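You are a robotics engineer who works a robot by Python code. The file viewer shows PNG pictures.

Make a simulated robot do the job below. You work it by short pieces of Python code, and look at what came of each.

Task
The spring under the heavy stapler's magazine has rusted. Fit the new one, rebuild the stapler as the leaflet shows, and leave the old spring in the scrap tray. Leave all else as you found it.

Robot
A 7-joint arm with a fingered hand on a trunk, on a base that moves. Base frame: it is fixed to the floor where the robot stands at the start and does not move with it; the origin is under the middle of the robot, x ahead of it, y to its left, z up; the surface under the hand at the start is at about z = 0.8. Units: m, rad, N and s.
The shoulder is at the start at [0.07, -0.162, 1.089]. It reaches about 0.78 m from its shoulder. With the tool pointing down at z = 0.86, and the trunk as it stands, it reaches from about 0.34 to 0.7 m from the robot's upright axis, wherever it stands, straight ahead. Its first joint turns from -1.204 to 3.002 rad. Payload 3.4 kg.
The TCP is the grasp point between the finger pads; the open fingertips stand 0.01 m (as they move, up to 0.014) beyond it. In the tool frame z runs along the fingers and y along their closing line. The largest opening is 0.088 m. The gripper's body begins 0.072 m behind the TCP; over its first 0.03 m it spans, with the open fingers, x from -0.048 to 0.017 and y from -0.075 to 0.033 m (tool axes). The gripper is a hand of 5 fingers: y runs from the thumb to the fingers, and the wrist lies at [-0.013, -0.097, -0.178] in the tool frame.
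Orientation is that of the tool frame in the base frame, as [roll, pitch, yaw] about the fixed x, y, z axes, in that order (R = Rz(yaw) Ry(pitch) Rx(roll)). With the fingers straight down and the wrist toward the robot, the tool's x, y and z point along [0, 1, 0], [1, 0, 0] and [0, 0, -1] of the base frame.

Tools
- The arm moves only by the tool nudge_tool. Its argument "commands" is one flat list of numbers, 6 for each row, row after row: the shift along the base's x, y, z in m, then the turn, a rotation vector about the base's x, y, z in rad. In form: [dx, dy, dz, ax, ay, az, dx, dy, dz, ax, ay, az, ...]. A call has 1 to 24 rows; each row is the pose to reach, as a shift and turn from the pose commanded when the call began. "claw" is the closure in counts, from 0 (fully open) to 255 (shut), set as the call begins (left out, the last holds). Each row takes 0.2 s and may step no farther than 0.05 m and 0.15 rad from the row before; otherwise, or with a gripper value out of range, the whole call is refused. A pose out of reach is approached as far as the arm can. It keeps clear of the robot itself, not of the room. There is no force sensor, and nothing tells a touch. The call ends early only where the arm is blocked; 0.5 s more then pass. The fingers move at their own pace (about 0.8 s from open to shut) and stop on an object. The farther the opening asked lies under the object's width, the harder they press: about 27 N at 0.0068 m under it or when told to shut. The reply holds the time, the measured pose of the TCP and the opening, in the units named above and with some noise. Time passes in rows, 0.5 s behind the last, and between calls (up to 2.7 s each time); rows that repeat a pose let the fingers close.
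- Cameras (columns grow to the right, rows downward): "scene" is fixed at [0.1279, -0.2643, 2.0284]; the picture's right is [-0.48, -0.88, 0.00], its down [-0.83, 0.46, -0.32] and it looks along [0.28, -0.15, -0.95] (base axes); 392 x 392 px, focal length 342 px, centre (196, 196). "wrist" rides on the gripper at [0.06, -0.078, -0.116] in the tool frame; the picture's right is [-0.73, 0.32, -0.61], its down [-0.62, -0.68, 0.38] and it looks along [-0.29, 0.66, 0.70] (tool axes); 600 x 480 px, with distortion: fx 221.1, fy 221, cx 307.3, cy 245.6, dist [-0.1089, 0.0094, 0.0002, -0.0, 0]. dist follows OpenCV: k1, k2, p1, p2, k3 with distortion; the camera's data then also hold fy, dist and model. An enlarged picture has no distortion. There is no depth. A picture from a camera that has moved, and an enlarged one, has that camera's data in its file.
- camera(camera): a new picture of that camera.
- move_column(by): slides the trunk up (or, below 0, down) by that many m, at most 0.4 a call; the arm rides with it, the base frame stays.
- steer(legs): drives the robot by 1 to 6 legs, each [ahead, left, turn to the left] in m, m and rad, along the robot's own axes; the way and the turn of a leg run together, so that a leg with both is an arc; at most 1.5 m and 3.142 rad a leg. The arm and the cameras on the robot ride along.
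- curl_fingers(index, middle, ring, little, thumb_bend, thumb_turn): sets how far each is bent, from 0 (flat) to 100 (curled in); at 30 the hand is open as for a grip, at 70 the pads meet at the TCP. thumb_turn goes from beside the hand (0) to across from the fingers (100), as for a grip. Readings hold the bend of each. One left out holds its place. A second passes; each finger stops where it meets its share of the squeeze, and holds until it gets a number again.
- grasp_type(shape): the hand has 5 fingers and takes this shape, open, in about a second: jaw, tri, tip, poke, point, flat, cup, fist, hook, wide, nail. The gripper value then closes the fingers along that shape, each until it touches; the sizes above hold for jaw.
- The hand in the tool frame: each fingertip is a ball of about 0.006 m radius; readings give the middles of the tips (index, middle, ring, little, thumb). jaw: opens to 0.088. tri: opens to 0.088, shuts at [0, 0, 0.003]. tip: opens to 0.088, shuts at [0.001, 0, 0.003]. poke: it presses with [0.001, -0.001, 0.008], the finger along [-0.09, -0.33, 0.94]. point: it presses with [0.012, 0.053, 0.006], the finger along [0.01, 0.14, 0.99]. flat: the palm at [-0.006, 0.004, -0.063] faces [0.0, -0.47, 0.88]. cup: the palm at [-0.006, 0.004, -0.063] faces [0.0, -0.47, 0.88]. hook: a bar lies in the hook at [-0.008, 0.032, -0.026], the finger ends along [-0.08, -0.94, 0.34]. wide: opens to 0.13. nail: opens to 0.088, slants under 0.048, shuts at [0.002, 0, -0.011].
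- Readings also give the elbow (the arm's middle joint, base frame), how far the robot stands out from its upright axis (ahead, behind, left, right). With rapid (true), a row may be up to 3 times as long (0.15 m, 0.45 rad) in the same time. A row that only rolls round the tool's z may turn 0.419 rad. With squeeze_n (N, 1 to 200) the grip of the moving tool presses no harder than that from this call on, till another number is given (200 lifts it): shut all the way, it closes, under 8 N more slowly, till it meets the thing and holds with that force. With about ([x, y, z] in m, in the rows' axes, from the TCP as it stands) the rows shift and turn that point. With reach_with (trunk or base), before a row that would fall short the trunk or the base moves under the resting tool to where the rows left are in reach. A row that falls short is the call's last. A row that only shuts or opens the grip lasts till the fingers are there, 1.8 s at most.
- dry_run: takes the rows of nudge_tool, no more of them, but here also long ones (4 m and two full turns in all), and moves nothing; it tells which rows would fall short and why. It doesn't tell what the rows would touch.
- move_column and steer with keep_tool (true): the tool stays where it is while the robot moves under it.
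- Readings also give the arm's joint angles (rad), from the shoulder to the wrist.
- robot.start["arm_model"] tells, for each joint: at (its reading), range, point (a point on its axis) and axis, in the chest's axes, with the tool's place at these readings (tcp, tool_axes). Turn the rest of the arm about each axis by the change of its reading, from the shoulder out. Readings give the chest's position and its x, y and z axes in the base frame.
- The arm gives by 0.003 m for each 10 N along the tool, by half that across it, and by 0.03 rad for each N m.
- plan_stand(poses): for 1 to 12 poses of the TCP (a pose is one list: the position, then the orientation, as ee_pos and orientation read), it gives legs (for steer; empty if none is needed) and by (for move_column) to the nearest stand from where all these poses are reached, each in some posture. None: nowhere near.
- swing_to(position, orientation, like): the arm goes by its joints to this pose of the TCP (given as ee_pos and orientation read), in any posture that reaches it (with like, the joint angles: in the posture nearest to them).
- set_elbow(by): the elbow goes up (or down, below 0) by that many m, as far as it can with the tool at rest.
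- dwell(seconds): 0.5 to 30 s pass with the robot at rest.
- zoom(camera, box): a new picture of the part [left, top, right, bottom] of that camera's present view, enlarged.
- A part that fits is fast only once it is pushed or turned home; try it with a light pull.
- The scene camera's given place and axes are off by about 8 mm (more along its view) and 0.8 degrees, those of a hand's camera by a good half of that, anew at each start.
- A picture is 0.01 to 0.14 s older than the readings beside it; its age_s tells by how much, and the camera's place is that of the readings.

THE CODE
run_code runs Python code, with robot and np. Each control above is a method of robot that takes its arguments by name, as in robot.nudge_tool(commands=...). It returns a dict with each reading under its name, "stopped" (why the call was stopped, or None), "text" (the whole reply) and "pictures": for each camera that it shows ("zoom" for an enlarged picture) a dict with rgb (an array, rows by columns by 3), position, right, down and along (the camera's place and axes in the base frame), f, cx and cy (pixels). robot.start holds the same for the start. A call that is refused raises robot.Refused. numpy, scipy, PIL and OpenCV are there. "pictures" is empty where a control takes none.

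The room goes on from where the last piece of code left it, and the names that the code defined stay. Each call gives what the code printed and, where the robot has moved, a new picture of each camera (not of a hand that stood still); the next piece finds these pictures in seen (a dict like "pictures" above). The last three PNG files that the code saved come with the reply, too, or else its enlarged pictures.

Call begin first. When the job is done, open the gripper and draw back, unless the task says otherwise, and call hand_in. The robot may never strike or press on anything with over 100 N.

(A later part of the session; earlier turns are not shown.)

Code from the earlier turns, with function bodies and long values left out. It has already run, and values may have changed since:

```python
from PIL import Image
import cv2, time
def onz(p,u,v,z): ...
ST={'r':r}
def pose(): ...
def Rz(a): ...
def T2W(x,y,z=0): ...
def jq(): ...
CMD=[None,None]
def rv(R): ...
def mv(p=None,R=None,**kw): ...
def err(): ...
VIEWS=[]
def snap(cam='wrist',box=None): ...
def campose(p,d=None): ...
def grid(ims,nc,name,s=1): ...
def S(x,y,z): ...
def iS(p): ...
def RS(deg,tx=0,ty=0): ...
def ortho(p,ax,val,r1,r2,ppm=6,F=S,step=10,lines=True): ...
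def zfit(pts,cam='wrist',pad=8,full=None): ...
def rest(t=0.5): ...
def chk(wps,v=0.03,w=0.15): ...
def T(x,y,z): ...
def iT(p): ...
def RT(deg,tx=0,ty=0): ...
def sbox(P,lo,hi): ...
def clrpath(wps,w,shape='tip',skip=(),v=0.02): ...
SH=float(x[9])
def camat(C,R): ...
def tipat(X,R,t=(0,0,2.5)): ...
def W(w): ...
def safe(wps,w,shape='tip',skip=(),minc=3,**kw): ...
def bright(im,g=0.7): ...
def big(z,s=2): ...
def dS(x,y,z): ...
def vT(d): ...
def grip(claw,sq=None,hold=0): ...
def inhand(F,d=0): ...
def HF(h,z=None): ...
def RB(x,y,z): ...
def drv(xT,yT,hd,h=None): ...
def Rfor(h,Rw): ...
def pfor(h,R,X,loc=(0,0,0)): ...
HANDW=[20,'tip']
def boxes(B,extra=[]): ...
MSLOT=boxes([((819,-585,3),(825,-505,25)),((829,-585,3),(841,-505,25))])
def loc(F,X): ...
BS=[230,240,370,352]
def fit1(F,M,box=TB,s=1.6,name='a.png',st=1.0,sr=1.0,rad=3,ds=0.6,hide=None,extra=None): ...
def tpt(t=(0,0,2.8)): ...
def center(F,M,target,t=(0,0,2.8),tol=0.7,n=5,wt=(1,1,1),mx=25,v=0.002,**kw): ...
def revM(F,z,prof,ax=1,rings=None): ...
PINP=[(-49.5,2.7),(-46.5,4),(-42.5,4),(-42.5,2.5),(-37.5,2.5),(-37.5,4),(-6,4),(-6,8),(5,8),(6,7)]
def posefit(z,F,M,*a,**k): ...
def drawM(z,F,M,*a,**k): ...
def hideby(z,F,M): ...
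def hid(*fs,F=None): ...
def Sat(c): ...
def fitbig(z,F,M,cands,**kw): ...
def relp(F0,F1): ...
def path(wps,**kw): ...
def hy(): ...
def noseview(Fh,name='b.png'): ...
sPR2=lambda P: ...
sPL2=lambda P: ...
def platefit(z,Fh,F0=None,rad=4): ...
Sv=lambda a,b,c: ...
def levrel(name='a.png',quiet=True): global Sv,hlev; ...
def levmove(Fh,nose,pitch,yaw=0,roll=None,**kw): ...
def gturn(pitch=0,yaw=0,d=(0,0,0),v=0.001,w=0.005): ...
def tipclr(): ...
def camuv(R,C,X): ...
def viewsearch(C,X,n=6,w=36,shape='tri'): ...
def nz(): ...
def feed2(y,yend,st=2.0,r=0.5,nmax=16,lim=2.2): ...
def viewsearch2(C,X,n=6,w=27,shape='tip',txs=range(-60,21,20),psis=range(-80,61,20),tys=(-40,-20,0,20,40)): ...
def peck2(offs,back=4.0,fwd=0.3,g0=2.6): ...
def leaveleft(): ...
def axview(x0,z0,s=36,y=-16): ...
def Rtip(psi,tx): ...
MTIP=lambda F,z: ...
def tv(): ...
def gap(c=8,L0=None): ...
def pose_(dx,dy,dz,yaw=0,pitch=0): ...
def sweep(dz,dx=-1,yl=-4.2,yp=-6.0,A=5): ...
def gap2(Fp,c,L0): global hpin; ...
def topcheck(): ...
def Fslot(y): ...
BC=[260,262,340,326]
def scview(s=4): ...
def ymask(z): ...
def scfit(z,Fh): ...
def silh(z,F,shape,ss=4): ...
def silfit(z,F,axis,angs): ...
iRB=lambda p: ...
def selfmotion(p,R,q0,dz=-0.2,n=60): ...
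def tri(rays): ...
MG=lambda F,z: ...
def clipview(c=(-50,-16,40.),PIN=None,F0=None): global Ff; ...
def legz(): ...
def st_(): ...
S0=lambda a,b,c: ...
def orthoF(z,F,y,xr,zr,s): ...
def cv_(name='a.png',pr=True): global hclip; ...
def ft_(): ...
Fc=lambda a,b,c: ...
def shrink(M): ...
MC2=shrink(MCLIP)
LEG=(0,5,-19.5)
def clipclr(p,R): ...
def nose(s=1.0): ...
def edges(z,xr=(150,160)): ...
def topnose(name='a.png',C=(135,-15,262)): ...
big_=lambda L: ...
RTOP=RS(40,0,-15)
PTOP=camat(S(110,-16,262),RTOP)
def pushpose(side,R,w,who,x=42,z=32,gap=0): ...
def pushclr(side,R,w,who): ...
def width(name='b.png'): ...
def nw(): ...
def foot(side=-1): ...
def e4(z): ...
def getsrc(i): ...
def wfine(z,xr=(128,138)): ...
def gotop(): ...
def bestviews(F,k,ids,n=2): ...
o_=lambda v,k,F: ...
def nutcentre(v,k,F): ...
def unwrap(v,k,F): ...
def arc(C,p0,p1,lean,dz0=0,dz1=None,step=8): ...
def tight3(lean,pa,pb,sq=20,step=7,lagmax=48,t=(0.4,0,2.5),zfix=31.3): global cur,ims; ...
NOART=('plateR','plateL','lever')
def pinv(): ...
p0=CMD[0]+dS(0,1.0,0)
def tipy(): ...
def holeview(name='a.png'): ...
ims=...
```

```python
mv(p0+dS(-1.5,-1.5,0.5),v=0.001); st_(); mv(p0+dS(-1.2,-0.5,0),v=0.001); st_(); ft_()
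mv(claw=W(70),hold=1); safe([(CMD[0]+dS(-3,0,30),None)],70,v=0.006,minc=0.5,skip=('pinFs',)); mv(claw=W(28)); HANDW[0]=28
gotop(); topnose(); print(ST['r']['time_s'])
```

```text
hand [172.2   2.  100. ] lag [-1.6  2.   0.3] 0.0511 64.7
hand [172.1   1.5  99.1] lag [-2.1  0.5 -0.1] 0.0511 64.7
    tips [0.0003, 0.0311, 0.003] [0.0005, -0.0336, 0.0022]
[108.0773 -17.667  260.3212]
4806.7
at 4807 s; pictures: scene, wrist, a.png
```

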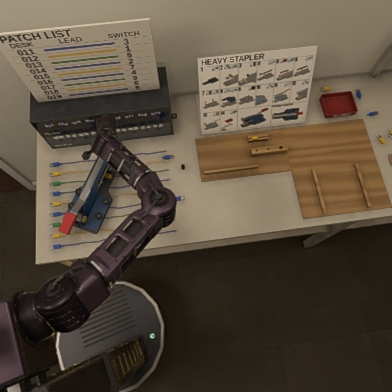

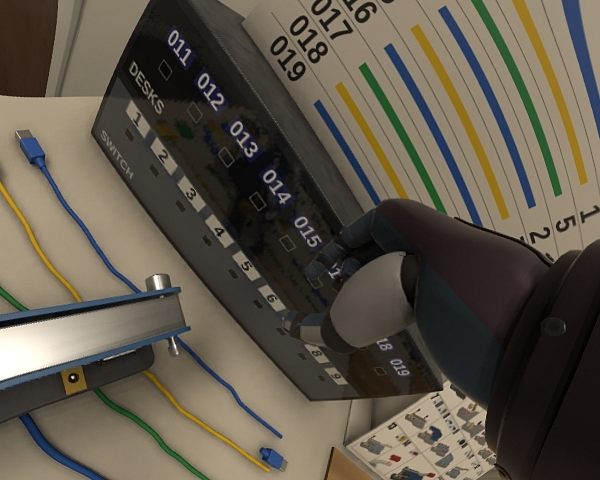

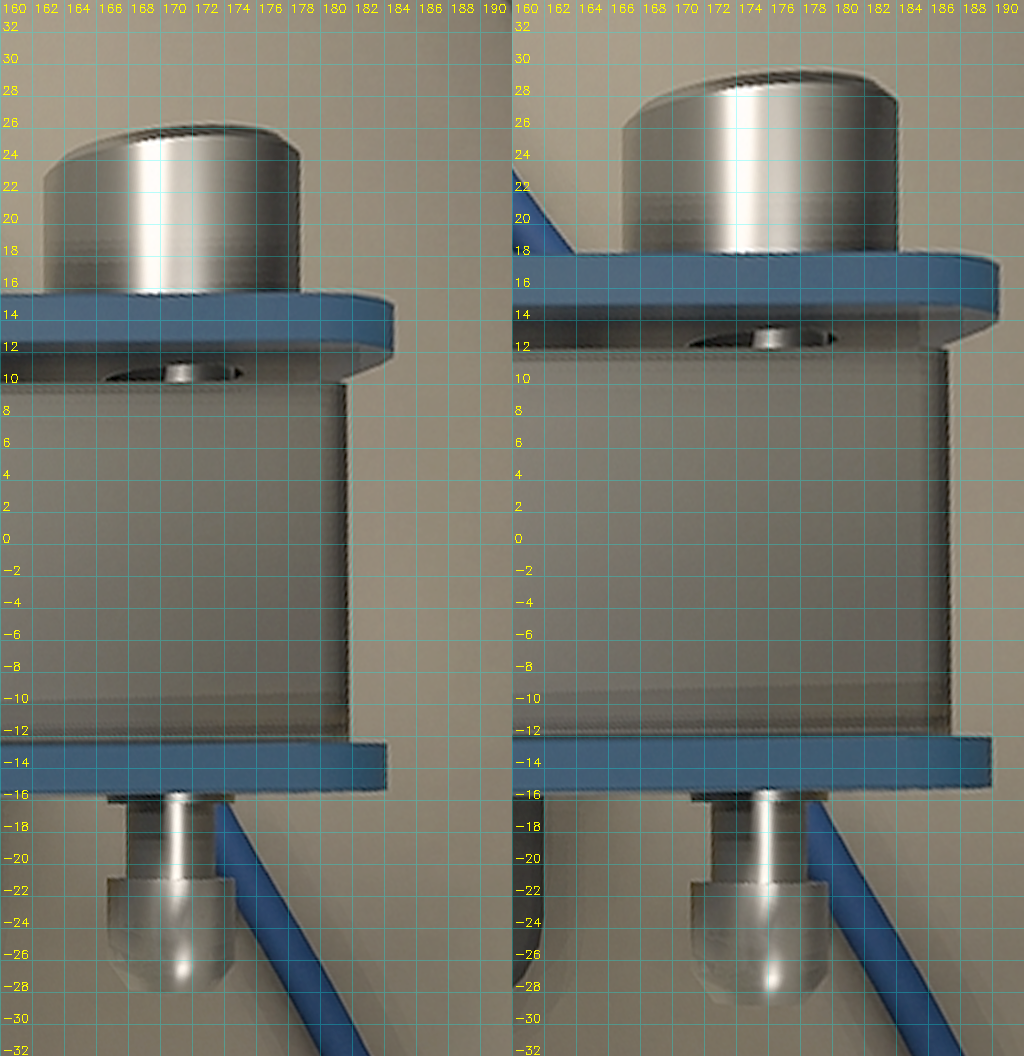

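```python
w=[(S(170,-110,190),RS(40,5,0)),(RB(0.47,-0.38,1.0),RT(-20,-5,-10))]; print(chk(w)); safe(w,28,v=0.035,skip=NOART)
drv(0.175,-0.16,50,1.26); print(jq(),iT(pose()[0]))
Rt=RT(-90,0,-10); Fc=lambda a,b,c:T(821.4+b,-530-a,31.6+c); pk=tipat(Fc(0,-2,0.3),Rt)
w=[(T(750,-350,200),RT(-40,0,-5)),(T(770,-480,160),RT(-70,0,-5)),(pk+T2W(-0.005,0,0.06),Rt),(pk+[0,0,0.02],Rt)]; safe(w,28,v=0.03); rest()
z=snap('wrist',BS); ST['z']=z
MH2=boxes([((-9.8,-5,-6.1),(9.8,5,5.8))])
Fs_=fitbig(z,T,MSLOT,[(0,0,0,0,0,0)],st=2,sr=0.01,rad=3) if 0 else None
Fh=fitbig(z,Fc,MH2,[(a,b,0,0,0,0) for a in (-4,0,4) for b in (-4,0,4)],st=(2,2,0.3),sr=(2,1,2),rad=3,ds=0.6); print(relp(Fc,Fh),loc(Fh,tpt())); zb=big(z,2); drawM(zb,Fh,MH2); grid([zb['rgb']],1,'a.png'); print(ST['r']['time_s'])
```

```text
(0.15, 1.103, array([ 0.84,  1.37, -1.14,  2.07,  0.45, -1.26,  1.51]))
base [ 0.1067 -0.2116  0.502 ] T [ 0.1773 -0.1573]
[ 0.82   1.358 -1.115  2.075  0.443 -1.283  1.515] [766.5181 -36.0521 199.5   ]
(array([-1.1,  1.5,  0.1]), array([-2. , -0.2,  0.1])) [-0.8242 -0.7435 18.7889]
4819.3
at 4819 s; pictures: scene, wrist, a.png
```

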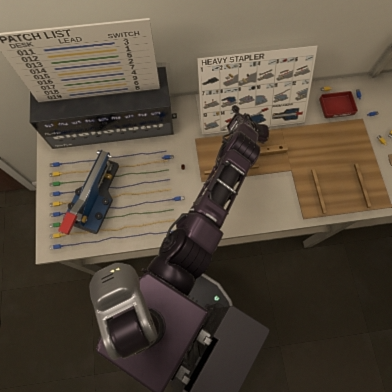

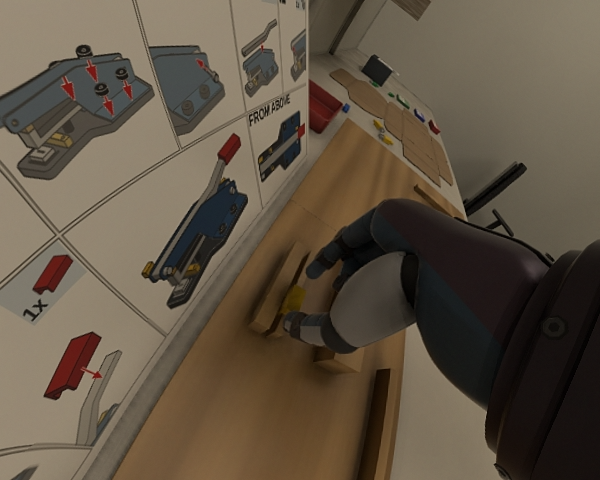

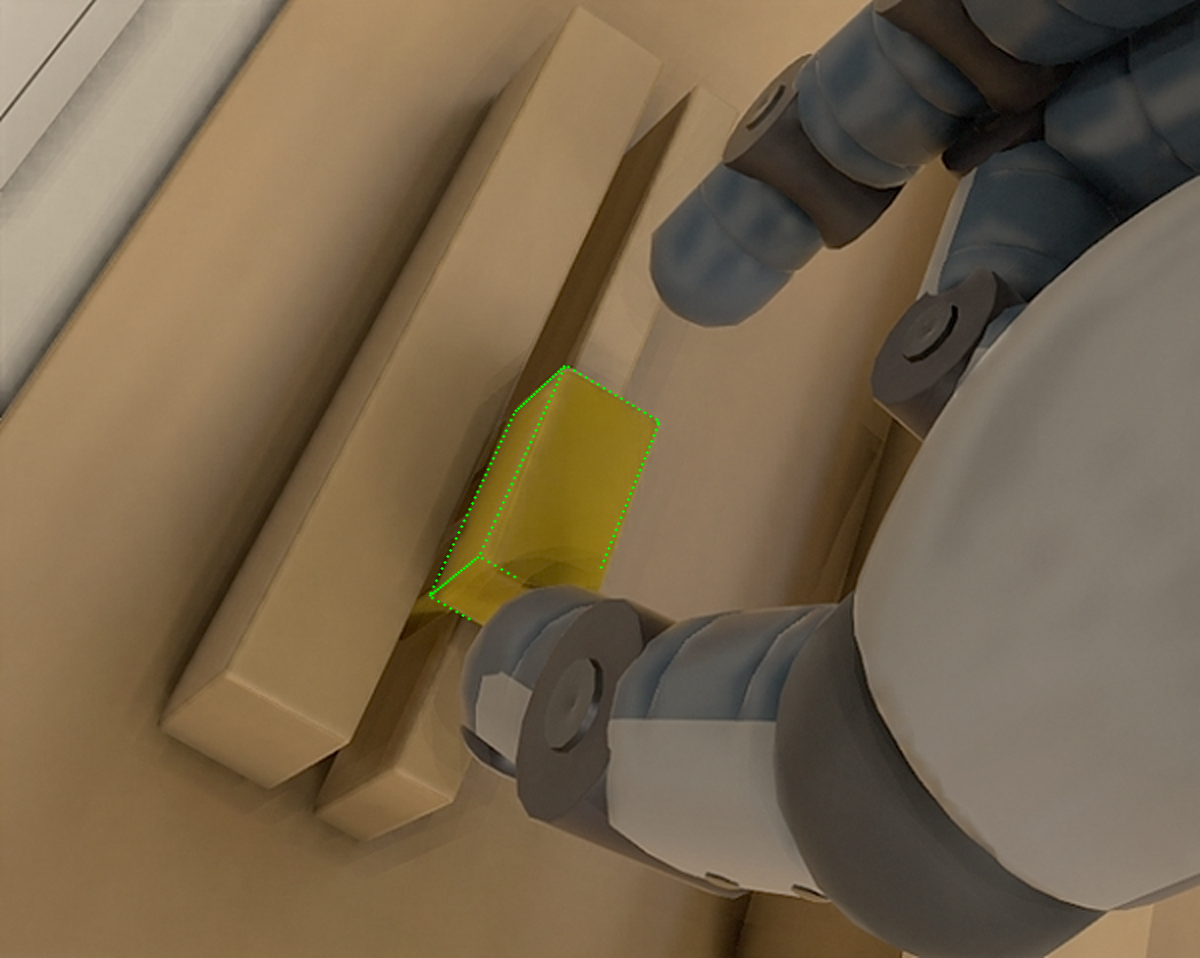

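```python
Fg=Fh
Fh=center(Fg,MH2,(0,-2.0,8),n=2,box=BS,st=(1.5,1.5,0.3),sr=0.7,name=None); Fh=center(Fg,MH2,(0,-2.0,1.0),n=4,box=BS,tol=0.8,st=(1.5,1.5,0.3),sr=0.7,name=None,v=0.0015); ims=[ST['zb']['rgb']]
grip(255,sq=13); HANDW[0]=18; Fh=fit1(Fh,MH2,box=BS,name=None,st=(0.7,0.7,0.3)); print(loc(Fh,tpt()),vT(err()[0])); hclip=inhand(Fh); ims.append(ST['zb']['rgb'])
for k in (6,14):
    mv(CMD[0]+[0,0,k/1000],v=0.002); print(vT(err()[0]),ST['r']['grip_width']); ft_()
mv(CMD[0]+T2W(-0.02,0,0.04),v=0.01)
F2=fit1(HF(hclip,snap()),MC2,box=BC,name='a.png',st=0.8,sr=4,rad=2,s=2,ds=0.3); print(ST['fit'],loc(F2,tpt()),relp(Fc,F2)[1]); grid(ims,2,'b.png',0.8); print(ST['r']['time_s'])
```

```text
c 0 [-0.7 -0.9 18.7] [-0.1  0.1  0.1 -0.4 -0.3 -0.1]
  c 1 [-0.2 -2.4  8.8] [-0.2 -0.4  0.1 -0.1 -0.3 -0. ]
  c 0 [-0.1 -2.4  8.8] [-0.2 -0.4  0.1 -0.2 -0.4 -0. ]
  c 1 [ 0.1 -3.3  2.1] [ 1.3 -1.5  0.3  0.1 -0.2  0.1]
  c 2 [ 0.1 -2.5  1.1] [-0.7  0.1  0.1  0.1  0.2  0.4]
grip 0.0157 [62.0, 93.0, 95.0, 96.0, 62.0, 100.0] [[0.0013, 0.0126, 0.0042], [-0.0071, -0.0029, -0.0398], [-0.0008, -0.0182, 0.0034]]
[ 0.7655 -2.5218  2.6134] [0.7 2.6 1.7]
[ 0.9  0.7 -1.1] 0.014
    tips [0.0006, 0.0115, 0.0033] [0.0005, -0.0166, 0.0038]
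[ 0.5  0.5 -0.6] 0.0153
    tips [0.0003, 0.0117, 0.0032] [-0.001, -0.0154, 0.0014]
[-0.3 -0.4  1.4  1.3  1.9  2. ] [ 0.9619 -2.0954  1.3276] [-1.2  1.1  2.1]
4828.2
at 4828 s; pictures: scene, wrist, a.png, b.png
```

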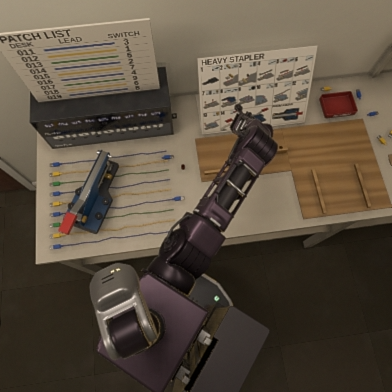

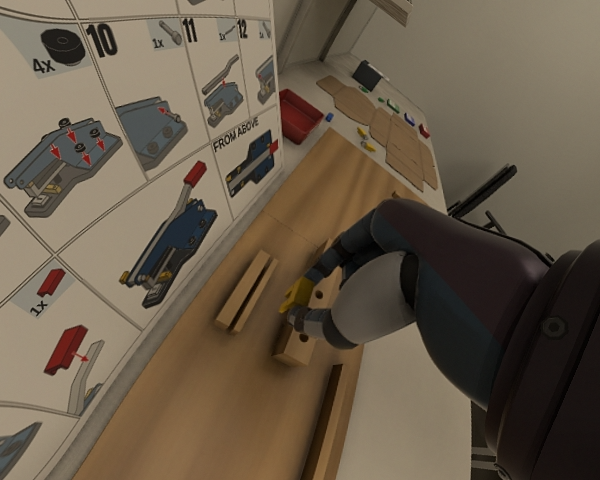

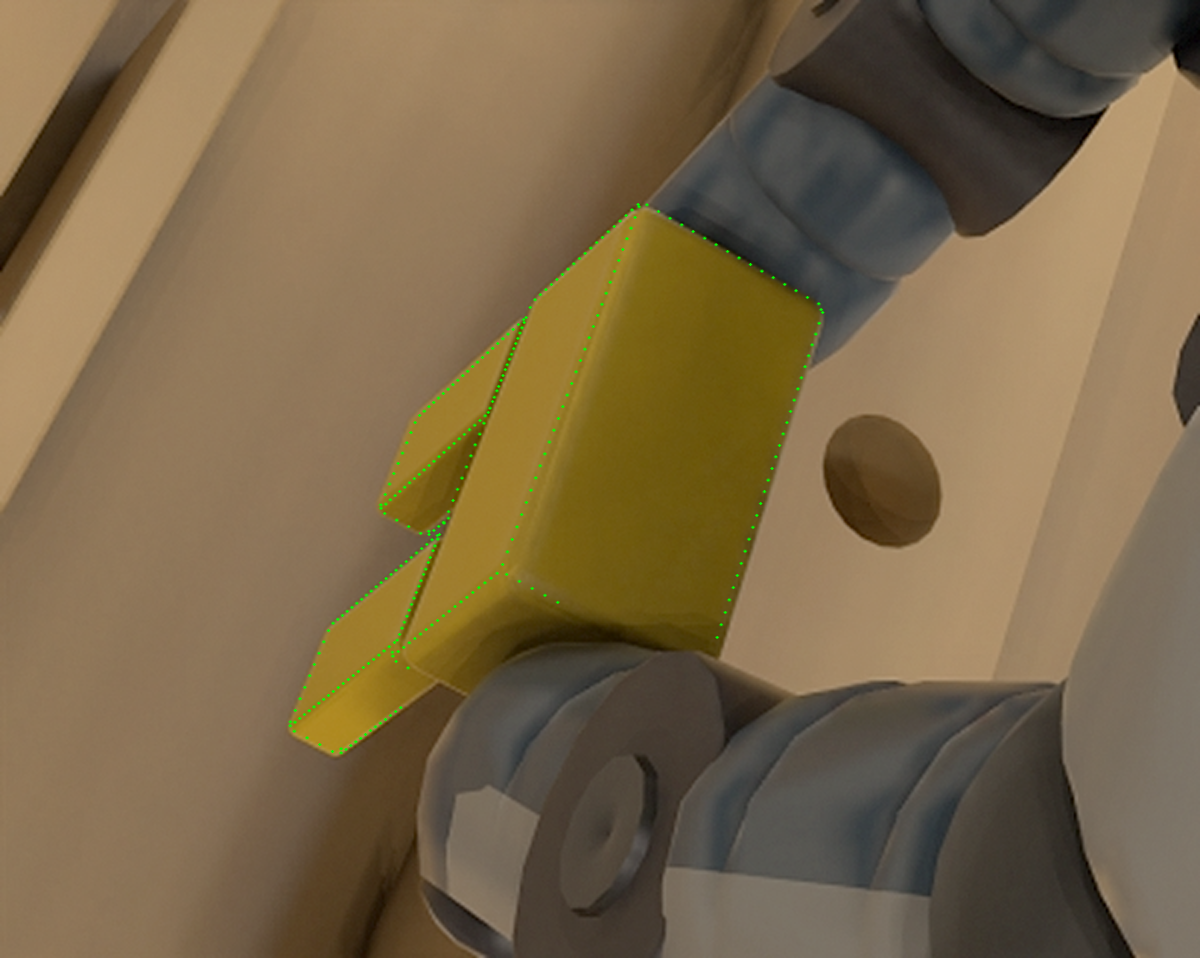

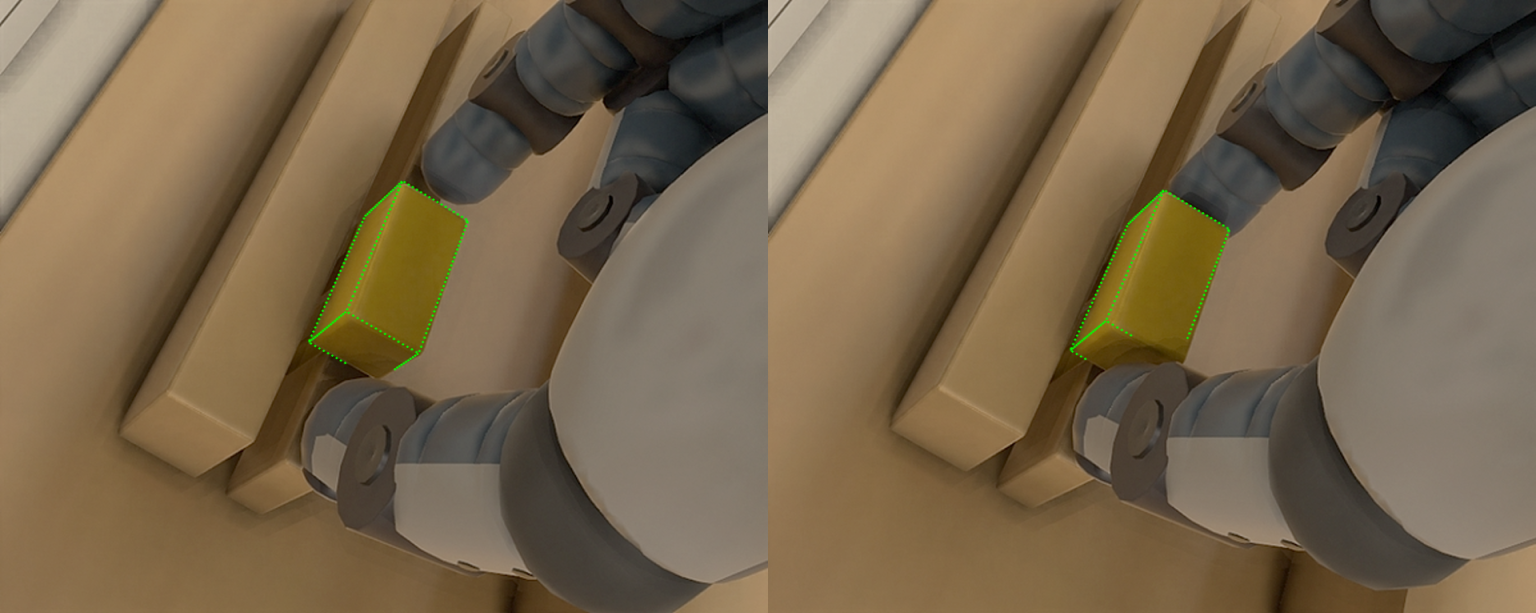

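```python
hclip=inhand(F2); Rs=Rfor(hclip,Rz(SH+np.radians(0.8))); print(np.degrees(rv(Rs@RS(0,10).T)).round(1))
w=[(CMD[0]+T2W(-0.03,0.03,0.04),None),(T(750,-350,180),RT(-40,0,-10)),(RB(0.47,-0.38,1.0),RT(10,5,-15))]; safe(w,18,v=0.03)
drv(0.165,0.29,15,1.26); print(jq(),iS(pose()[0]),ST['r']['grip_width'])
w=[(pfor(hclip,Rs,S(150,-70,175),LEG),Rs),(pfor(hclip,Rs,S(210,-62,115),LEG),Rs)]; safe(w,18,v=0.02); rest(); zs=[zfit([S(176,-21,96)],pad=22)]
for x,y,zz in [(176,-80,110),(176,-42,110)]:
    safe([(pfor(hclip,Rs,S(x,y,zz),LEG),Rs)],18,v=0.015); rest(); zs.append(zfit([S(176,-21,96)],pad=22))
ims=[];rays=[]
for z in zs:
    ST['z']=z; Fq=fitbig(z,Sat((175.5,-21.5,95)),MG,[(a,b,0,0,0,0) for a in (-2,0,2) for b in (-3,-1.5,0,1.5,3)],st=(2,2,0.05),sr=0.01,rad=1,ds=0.3); print(iS(Fq(0,0,0)).round(1))
    rays.append((campose(z)[0],Fq(0,0,0))); zb=big(z,1); zb['rgb']=zb['rgb'].copy(); drawM(zb,Fq,MG,(255,255,0)); ims.append(zb['rgb'])
X,res=tri(rays); print(iS(X).round(1),res); grid(ims,3,'a.png'); print(ST['r']['time_s'])
```

```text
[-0.1 -1.7 -1.2]
base [ 0.2589  0.2195 -0.088 ] T [0.1596 0.2996]
[ 0.833  1.351 -1.171  2.094  0.328 -1.325  1.689] [ 97.4043 -10.9945 198.2   ] 0.014
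[175.6 -20.3  95. ]
[174.9 -21.   95. ]
[175.4 -21.1  95. ]
[175.7 -20.7  94. ] [0.49, 0.31, 0.39]
4844.6
at 4845 s; pictures: scene, wrist, a.png
```

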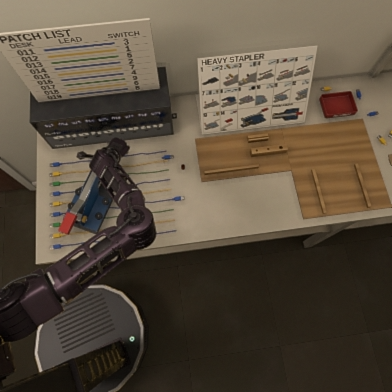

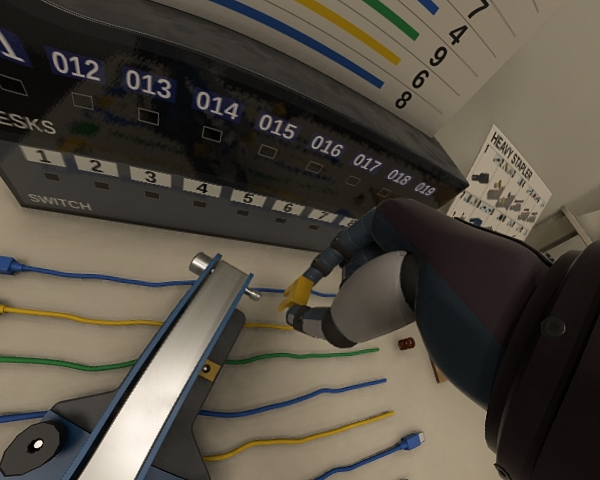

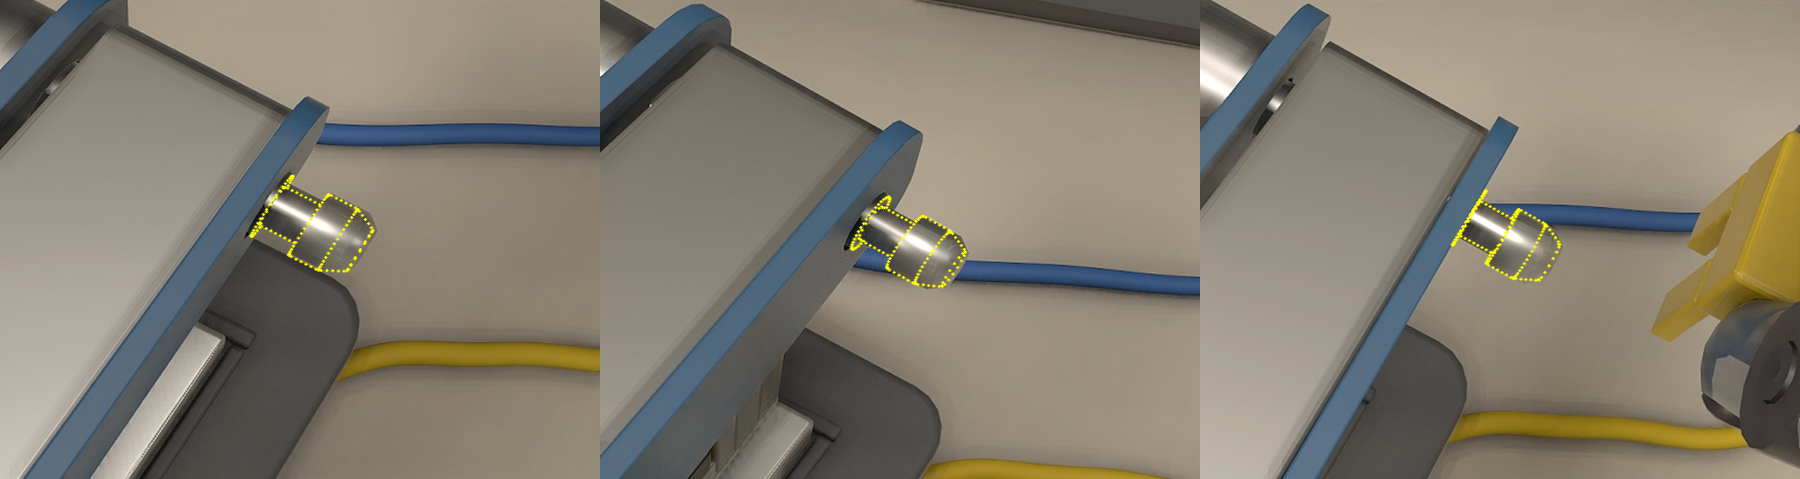

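```python
LG=(0,3.6,-19.5); PINF=np.array([175.6,-20.9,94.3]); MCOL=lambda F,z:revM(F,z,[(t+43,r) for t,r in PINP if t<-41]+[(2.0,2.6)])
def fv(name='a.png'):
    z=snap('wrist',[250,258,340,330]); ST['z']=z
    Fh,xh=posefit(z,HF(hclip,z),MC2,(0.6,0.6,0.4),(3,2,2),rad=1.5,ds=0.3,hide=hid(lambda P:sbox(P,(100,-14.6,80),(189,17,107)))); hd0=hideby(z,Fh,MC2); hd1=hid(lambda P:sbox(P,(100,-14.6,80),(189,17,107)))
    hd=lambda X:hd0(X)|hd1(X)
    try: Fp,xp=posefit(z,Sat(PINF),MCOL,(1.5,1.5,0.05),0.01,rad=2,ds=0.25,hide=hd)
    except Exception as e: Fp,xp=Sat(PINF),np.zeros(6)*np.nan
    zb=big(z,2); drawM(zb,Fh,MC2,hide=hd1); drawM(zb,Fp,MCOL,(255,0,0),hide=hd); ST['zb']=zb
    if name: grid([zb['rgb']],1,name)
    d=loc(Fp,Fh(*LG))-[0,3.0,0]; print('  clip',xh.round(1),'pin',xp[:3].round(1),'legs-groove',d.round(1),'rot',relp(S,Fh)[1]); return Fh,Fp,d
safe([(pfor(hclip,Rs,S(175.6,-24,104),LG),Rs)],18,v=0.006); Fh,Fp,d=fv()
```

```text
clip [-0.2  1.1  0.2  1.  -0.6 -0.5] pin [0.7 0.6 0. ] legs-groove [-1.3 -5.6 10.2] rot [ 1.1 -0.7  0.6]
at 4846 s; pictures: scene, wrist, a.png
```

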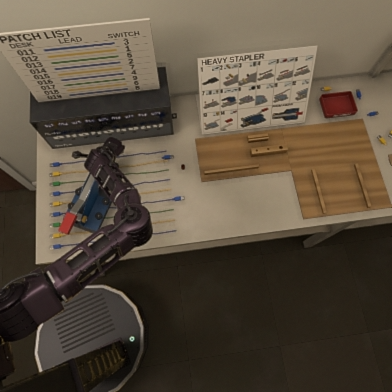

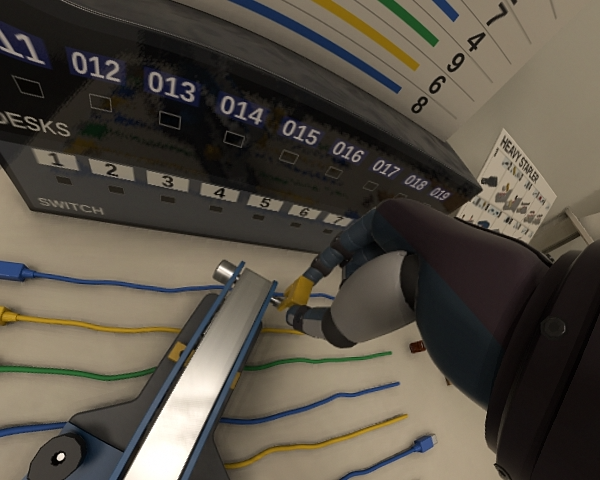

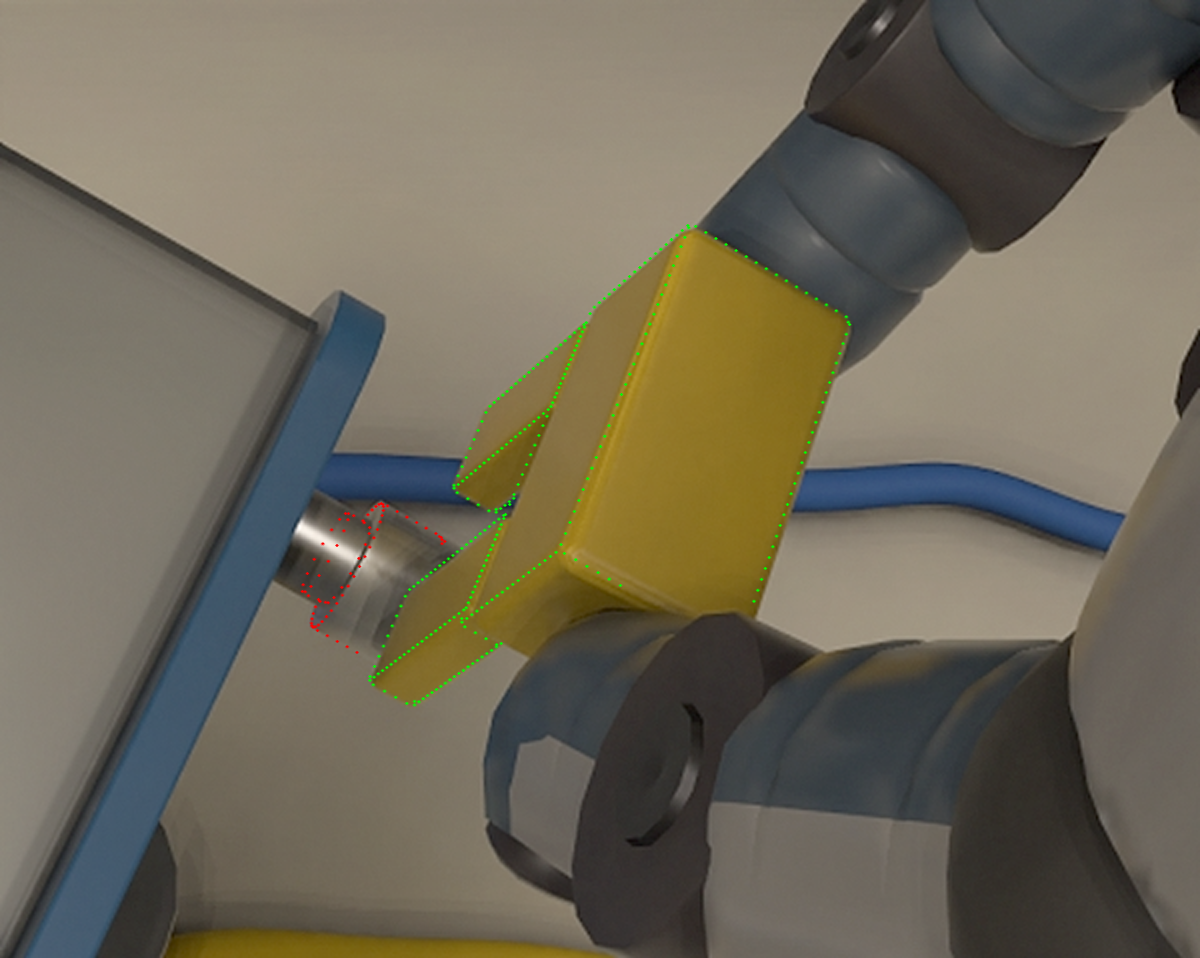

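```python
hclip=inhand(Fh); mv(CMD[0]+dS(1.2,5.0,-4),v=0.0015)
for i in range(3):
    Fh,Fp,d=fv()
    if abs(d[0])<0.45 and abs(d[1])<0.45: break
    mv(CMD[0]+dS(-d[0]*0.8,-d[1]*0.8,0),v=0.0007)
st_()
```

```text
clip [-0.2  0.1  0.3 -0.1 -0.3  0.1] pin [1.4 0.8 0. ] legs-groove [-0.8 -0.4  6.9] rot [ 0.8 -0.8  0.5]
  clip [-0.2  0.1  0.3 -0.2 -0.4 -0. ] pin [ 0.4  0.7 -0. ] legs-groove [ 0.4 -0.4  6.9] rot [ 0.7 -1.   0.4]
hand [177.3 -25.3 124.4] lag [-1.1 -0.4  0.8] 0.0147 28.4
at 4848 s; pictures: scene, wrist, a.png
```

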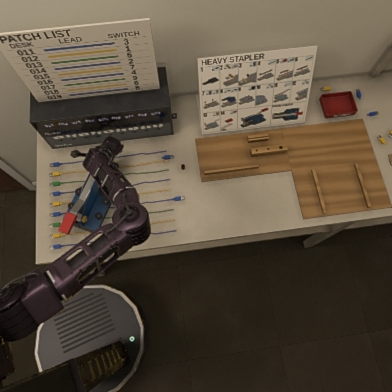

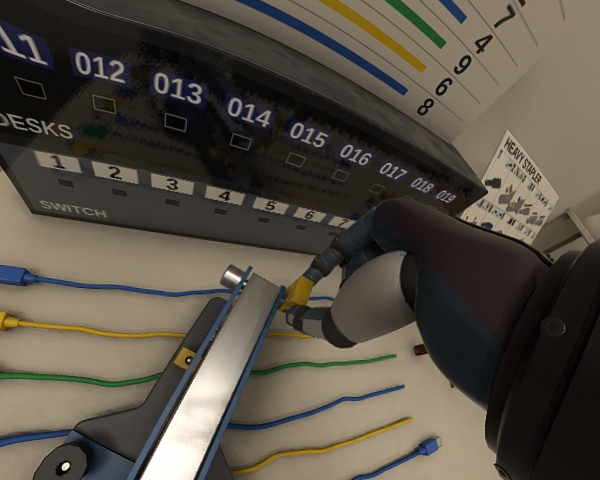

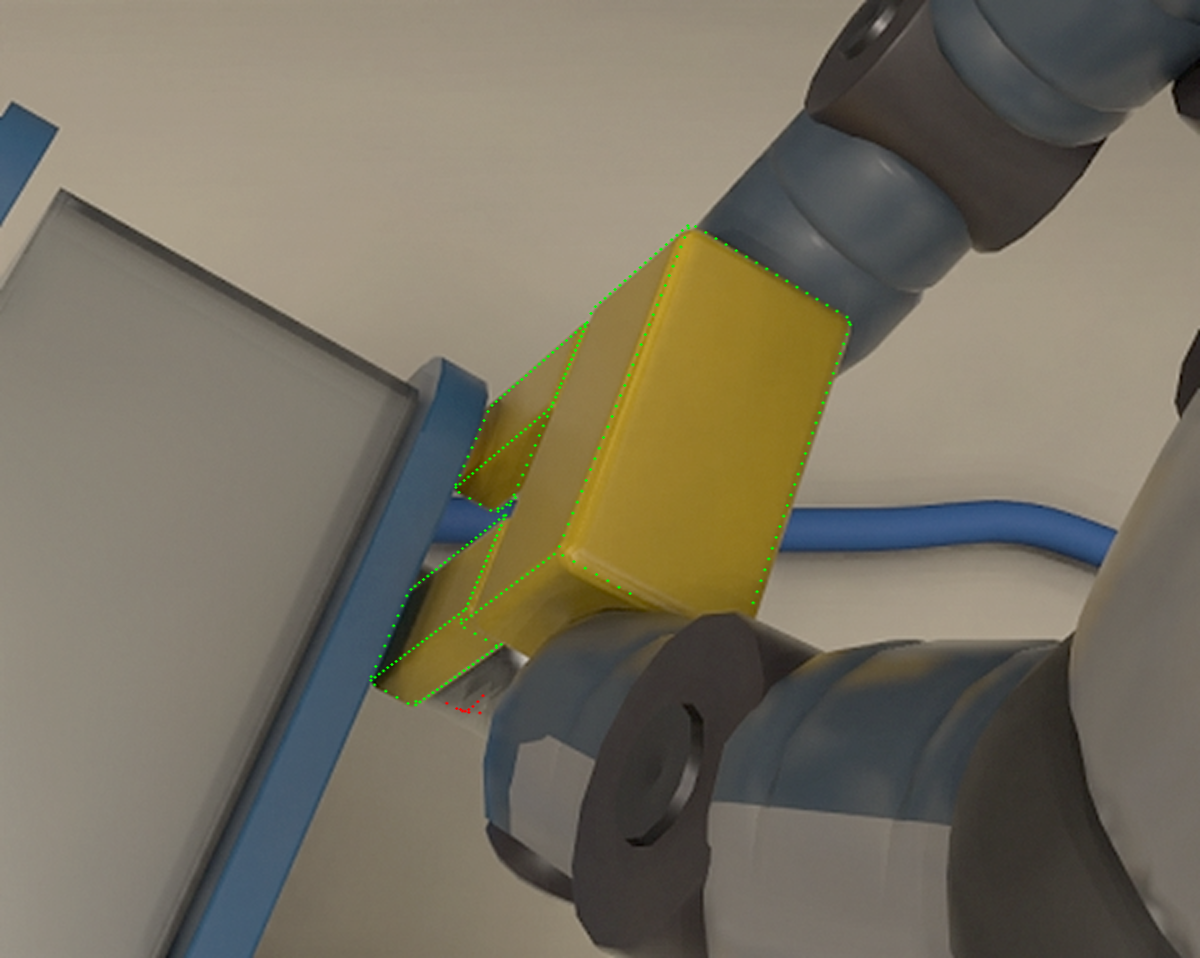

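```python
vs=[v for v in VIEWS[-8:] if v.get('box')==[250,258,340,330]]; print([v['id'] for v in vs])
va,vb=vs[0],vs[-1]
def rel(v,uv,zz=107):
    zb=big(v,2); P=np.array([iS(onz(zb,u,w_,S(0,0,zz)[2])) for u,w_ in uv]); return P
A=rel(va,[(342,292),(383,316),(317,322)]); B=rel(vb,[(442,358),(488,385),(417,392)]); print(A,B,(B-A).mean(0))
sh=(B-A).mean(0); pin_now=PINF+[0.7,0.6,0]+sh; ST['z']=vb; print('legs-groove',iS(Fh(*LG))-(pin_now+[0,3,0]))
zb=big(vb,2); drawM(zb,Sat(pin_now),MG,(255,0,0)); grid([zb['rgb'][450:850,250:650]],1,'a.png',2)
```

```text
[2388, 2389, 2390]
[[184.3154 -10.604  107.    ]
 [184.3025 -13.3111 107.    ]
 [181.8727 -10.1112 107.    ]] [[183.1535 -11.3417 107.    ]
 [183.1322 -14.3413 107.    ]
 [180.5562 -10.8782 107.    ]] [-1.2162 -0.845   0.    ]
legs-groove [1.2475 0.5693 6.9245]
at 4848 s; pictures: a.png
```

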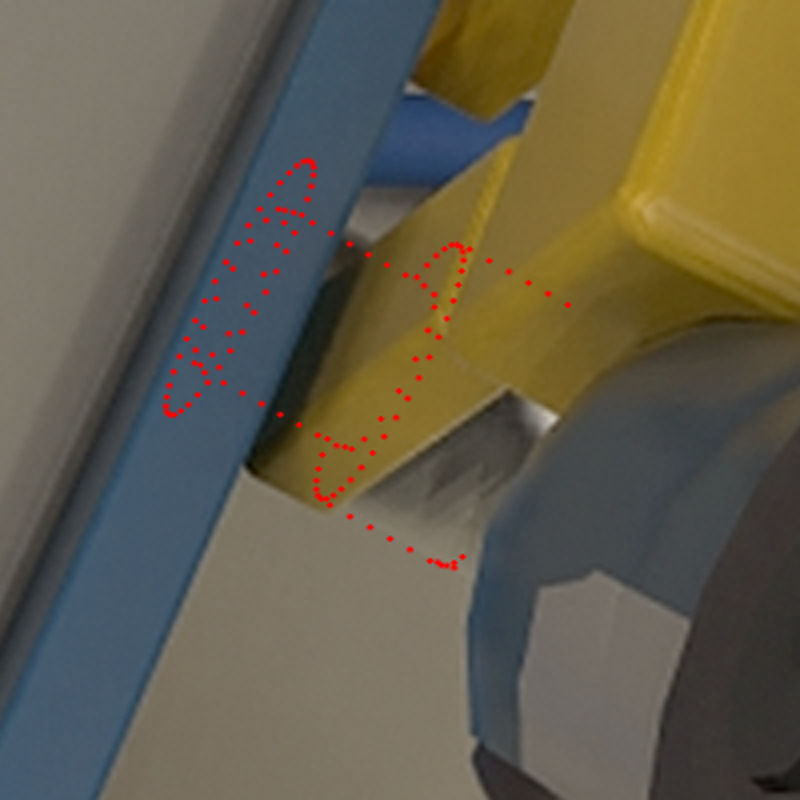

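```python
mv(CMD[0]+dS(-1.1,-0.4,0),v=0.0006); e0=st_(); z00=iS(CMD[0])[2]; ims=[]
for i in range(11):
    mv(CMD[0]+dS(0,0,-1.6),v=0.0008); e=st_()
    if i in (2,4): ims.append(bright(snap('wrist',[250,258,340,330])['rgb']))
    if abs(e[1])>3 or e[2]>2.6: break
print('gone',z00-iS(CMD[0])[2]); ft_(); ims.append(bright(snap('wrist',[250,258,340,330])['rgb'])); grid(ims,3,'a.png')
```

```text
hand [177.2 -25.4 124.3] lag [-0.1 -0.   0.7] 0.0147 28.4
hand [177.3 -24.6 122.3] lag [-0.   0.7  0.3] 0.0147 28.4
hand [177.5 -24.8 121.8] lag [0.2 0.5 1.4] 0.0147 28.4
hand [177.5 -25.7 119.7] lag [ 0.2 -0.4  0.9] 0.0139 24.4
hand [177.9 -24.8 117.8] lag [0.5 0.5 0.6] 0.0132 22.3
hand [177.  -25.  116.2] lag [-0.3  0.4  0.6] 0.011 22.7
hand [178.4 -25.3 115.1] lag [1.  0.1 1.1] 0.0134 23.8
hand [177.2 -25.1 114.6] lag [-0.1  0.2  2.2] 0.0135 24.7
hand [177.8 -25.5 112. ] lag [ 0.5 -0.1  1.3] 0.0135 24.7
hand [177.2 -25.3 110.3] lag [-0.1  0.   1.1] 0.0135 24.7
hand [178.2 -26.2 110.7] lag [ 0.9 -0.9  3.2] 0.0141 24.3
gone 16.000000000000455
    tips [0.0002, 0.0101, 0.003] [-0.0009, -0.0142, 0.0016]
at 4856 s; pictures: scene, wrist, a.png
```

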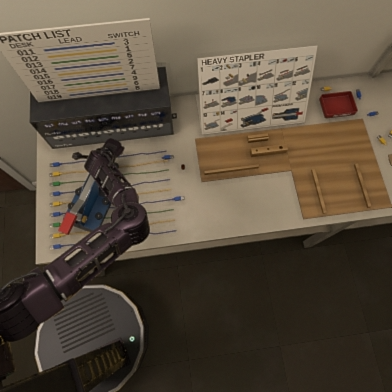

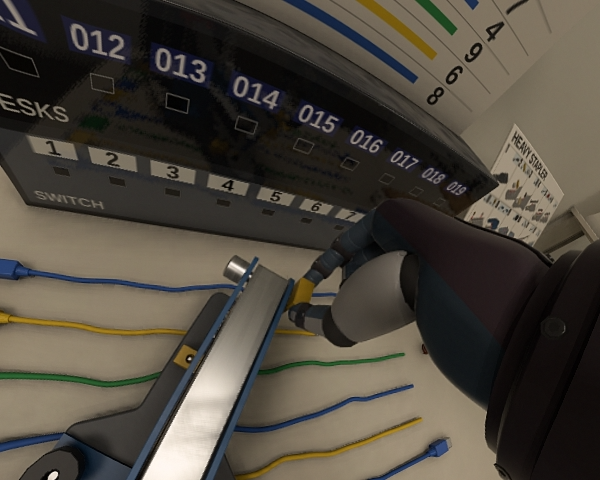

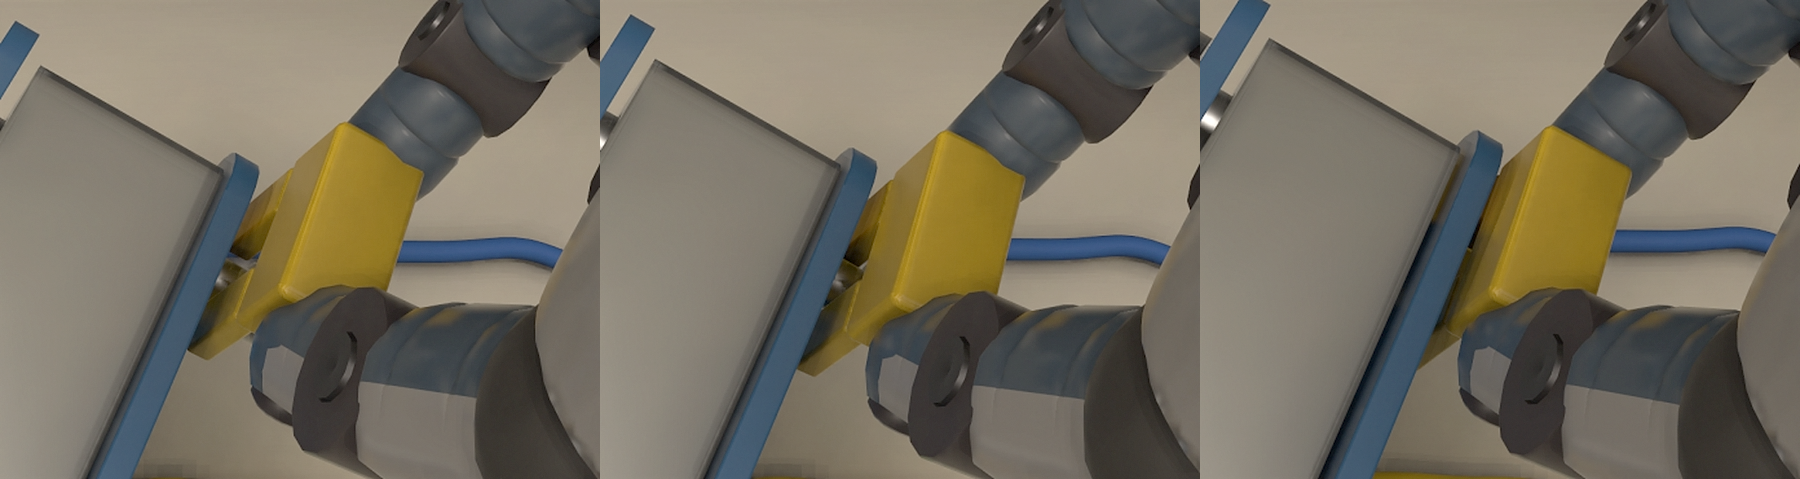

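```python
mv(CMD[0]+dS(0,0,-0.8)); st_(); mv(CMD[0]+dS(0,0,2.6),v=0.001); st_()
mv(claw=W(30),hold=2); HANDW[0]=30; st_(); im=bright(snap('wrist',[250,258,340,330])['rgb'])
mv(CMD[0]+dS(0,-3,8),v=0.002); mv(CMD[0]+dS(0,-10,30),v=0.005)
safe([(PTOP,RTOP)],30,v=0.015,minc=5); rest(); topnose(); grid([im],1,'b.png')
```

```text
hand [178.1 -26.1 110.6] lag [ 0.8 -0.8  3.8] 0.0131 24.3
hand [178.2 -26.3 111.2] lag [ 0.9 -1.   1.8] 0.0134 24.3
hand [178.1 -25.5 110.7] lag [ 0.8 -0.2  1.3] 0.0309 42.6
[111.6058 -18.7036 262.7424]
at 4864 s; pictures: scene, wrist, a.png, b.png
```

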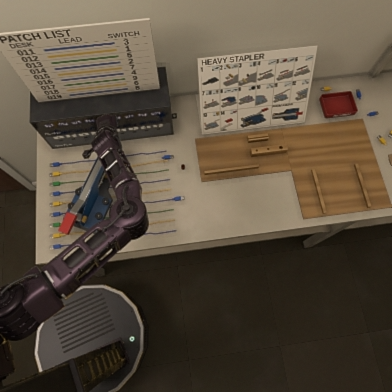

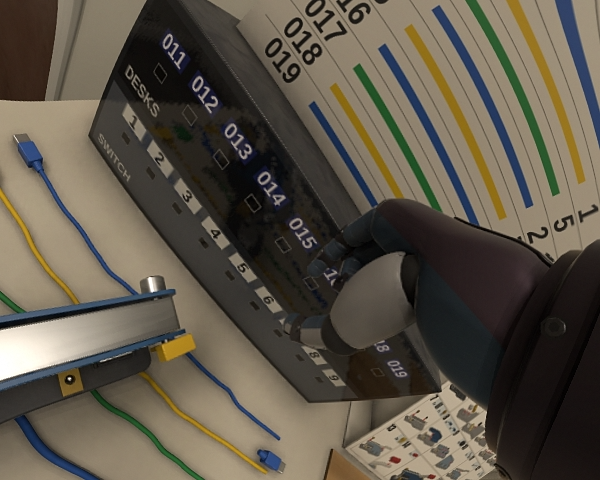

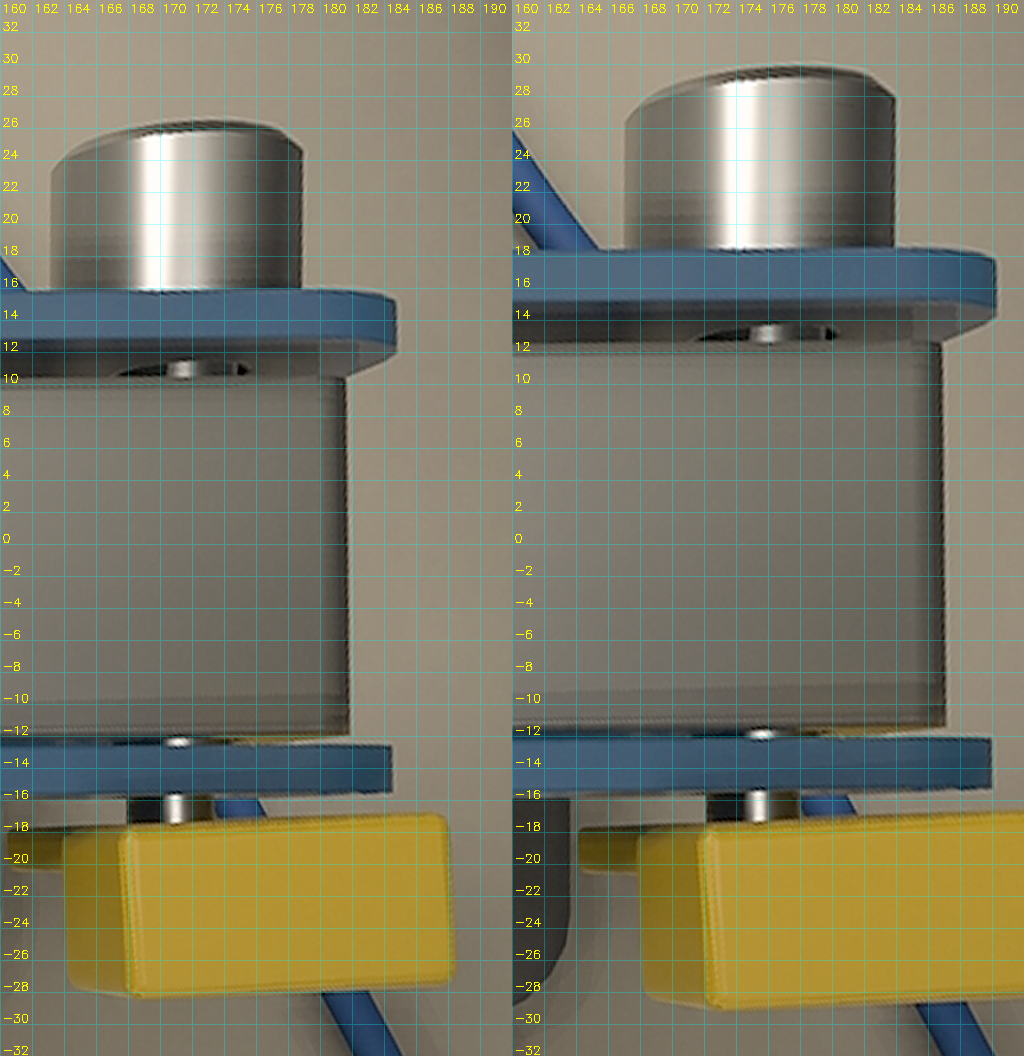

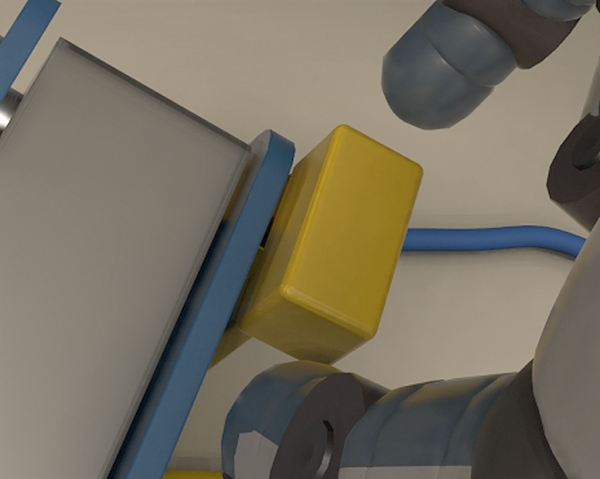

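```python
R=RS(80,0,-40); p=camat(S(125,-145,135),R)
wps=[(S(200,-60,215),RS(75,0,5)),(S(215,-100,160),R),(p,R)]
print(iS(pose()[0]), iS(p))
print(chk(wps), clrpath(wps,30,'tip',NOART))
```

```text
[231.624  -18.4954 179.2   ] [253.0836 -84.0782  95.5625]
(0.151, 0.999, array([ 0.37,  1.  , -0.34,  0.92,  1.87, -0.49, -1.79])) (29.0, 'index', 'switch')
at 4864 s; pictures: none, as the robot has not moved
```

```python
safe(wps,30,'tip',NOART)
rest() if False else None
full=snap()
z=zfit([S(152,-26,73),S(199,-26,123),S(152,-26,123),S(199,-26,73)],full=full)
a=orthoF(z,S,-26,(152,199),(73,123),14); b=orthoF(VIEWS[34],S0,-26,(-85,-38),(30,80),14)
grid([a,b],2,'cmp.png')
Image.fromarray(bright(z['rgb'])).save('z.png')
print(iS(np.array(z['position'])))
```

```text
[ 122.0727 -150.614   139.1   ]
at 4868 s; pictures: scene, wrist, cmp.png, z.png
```

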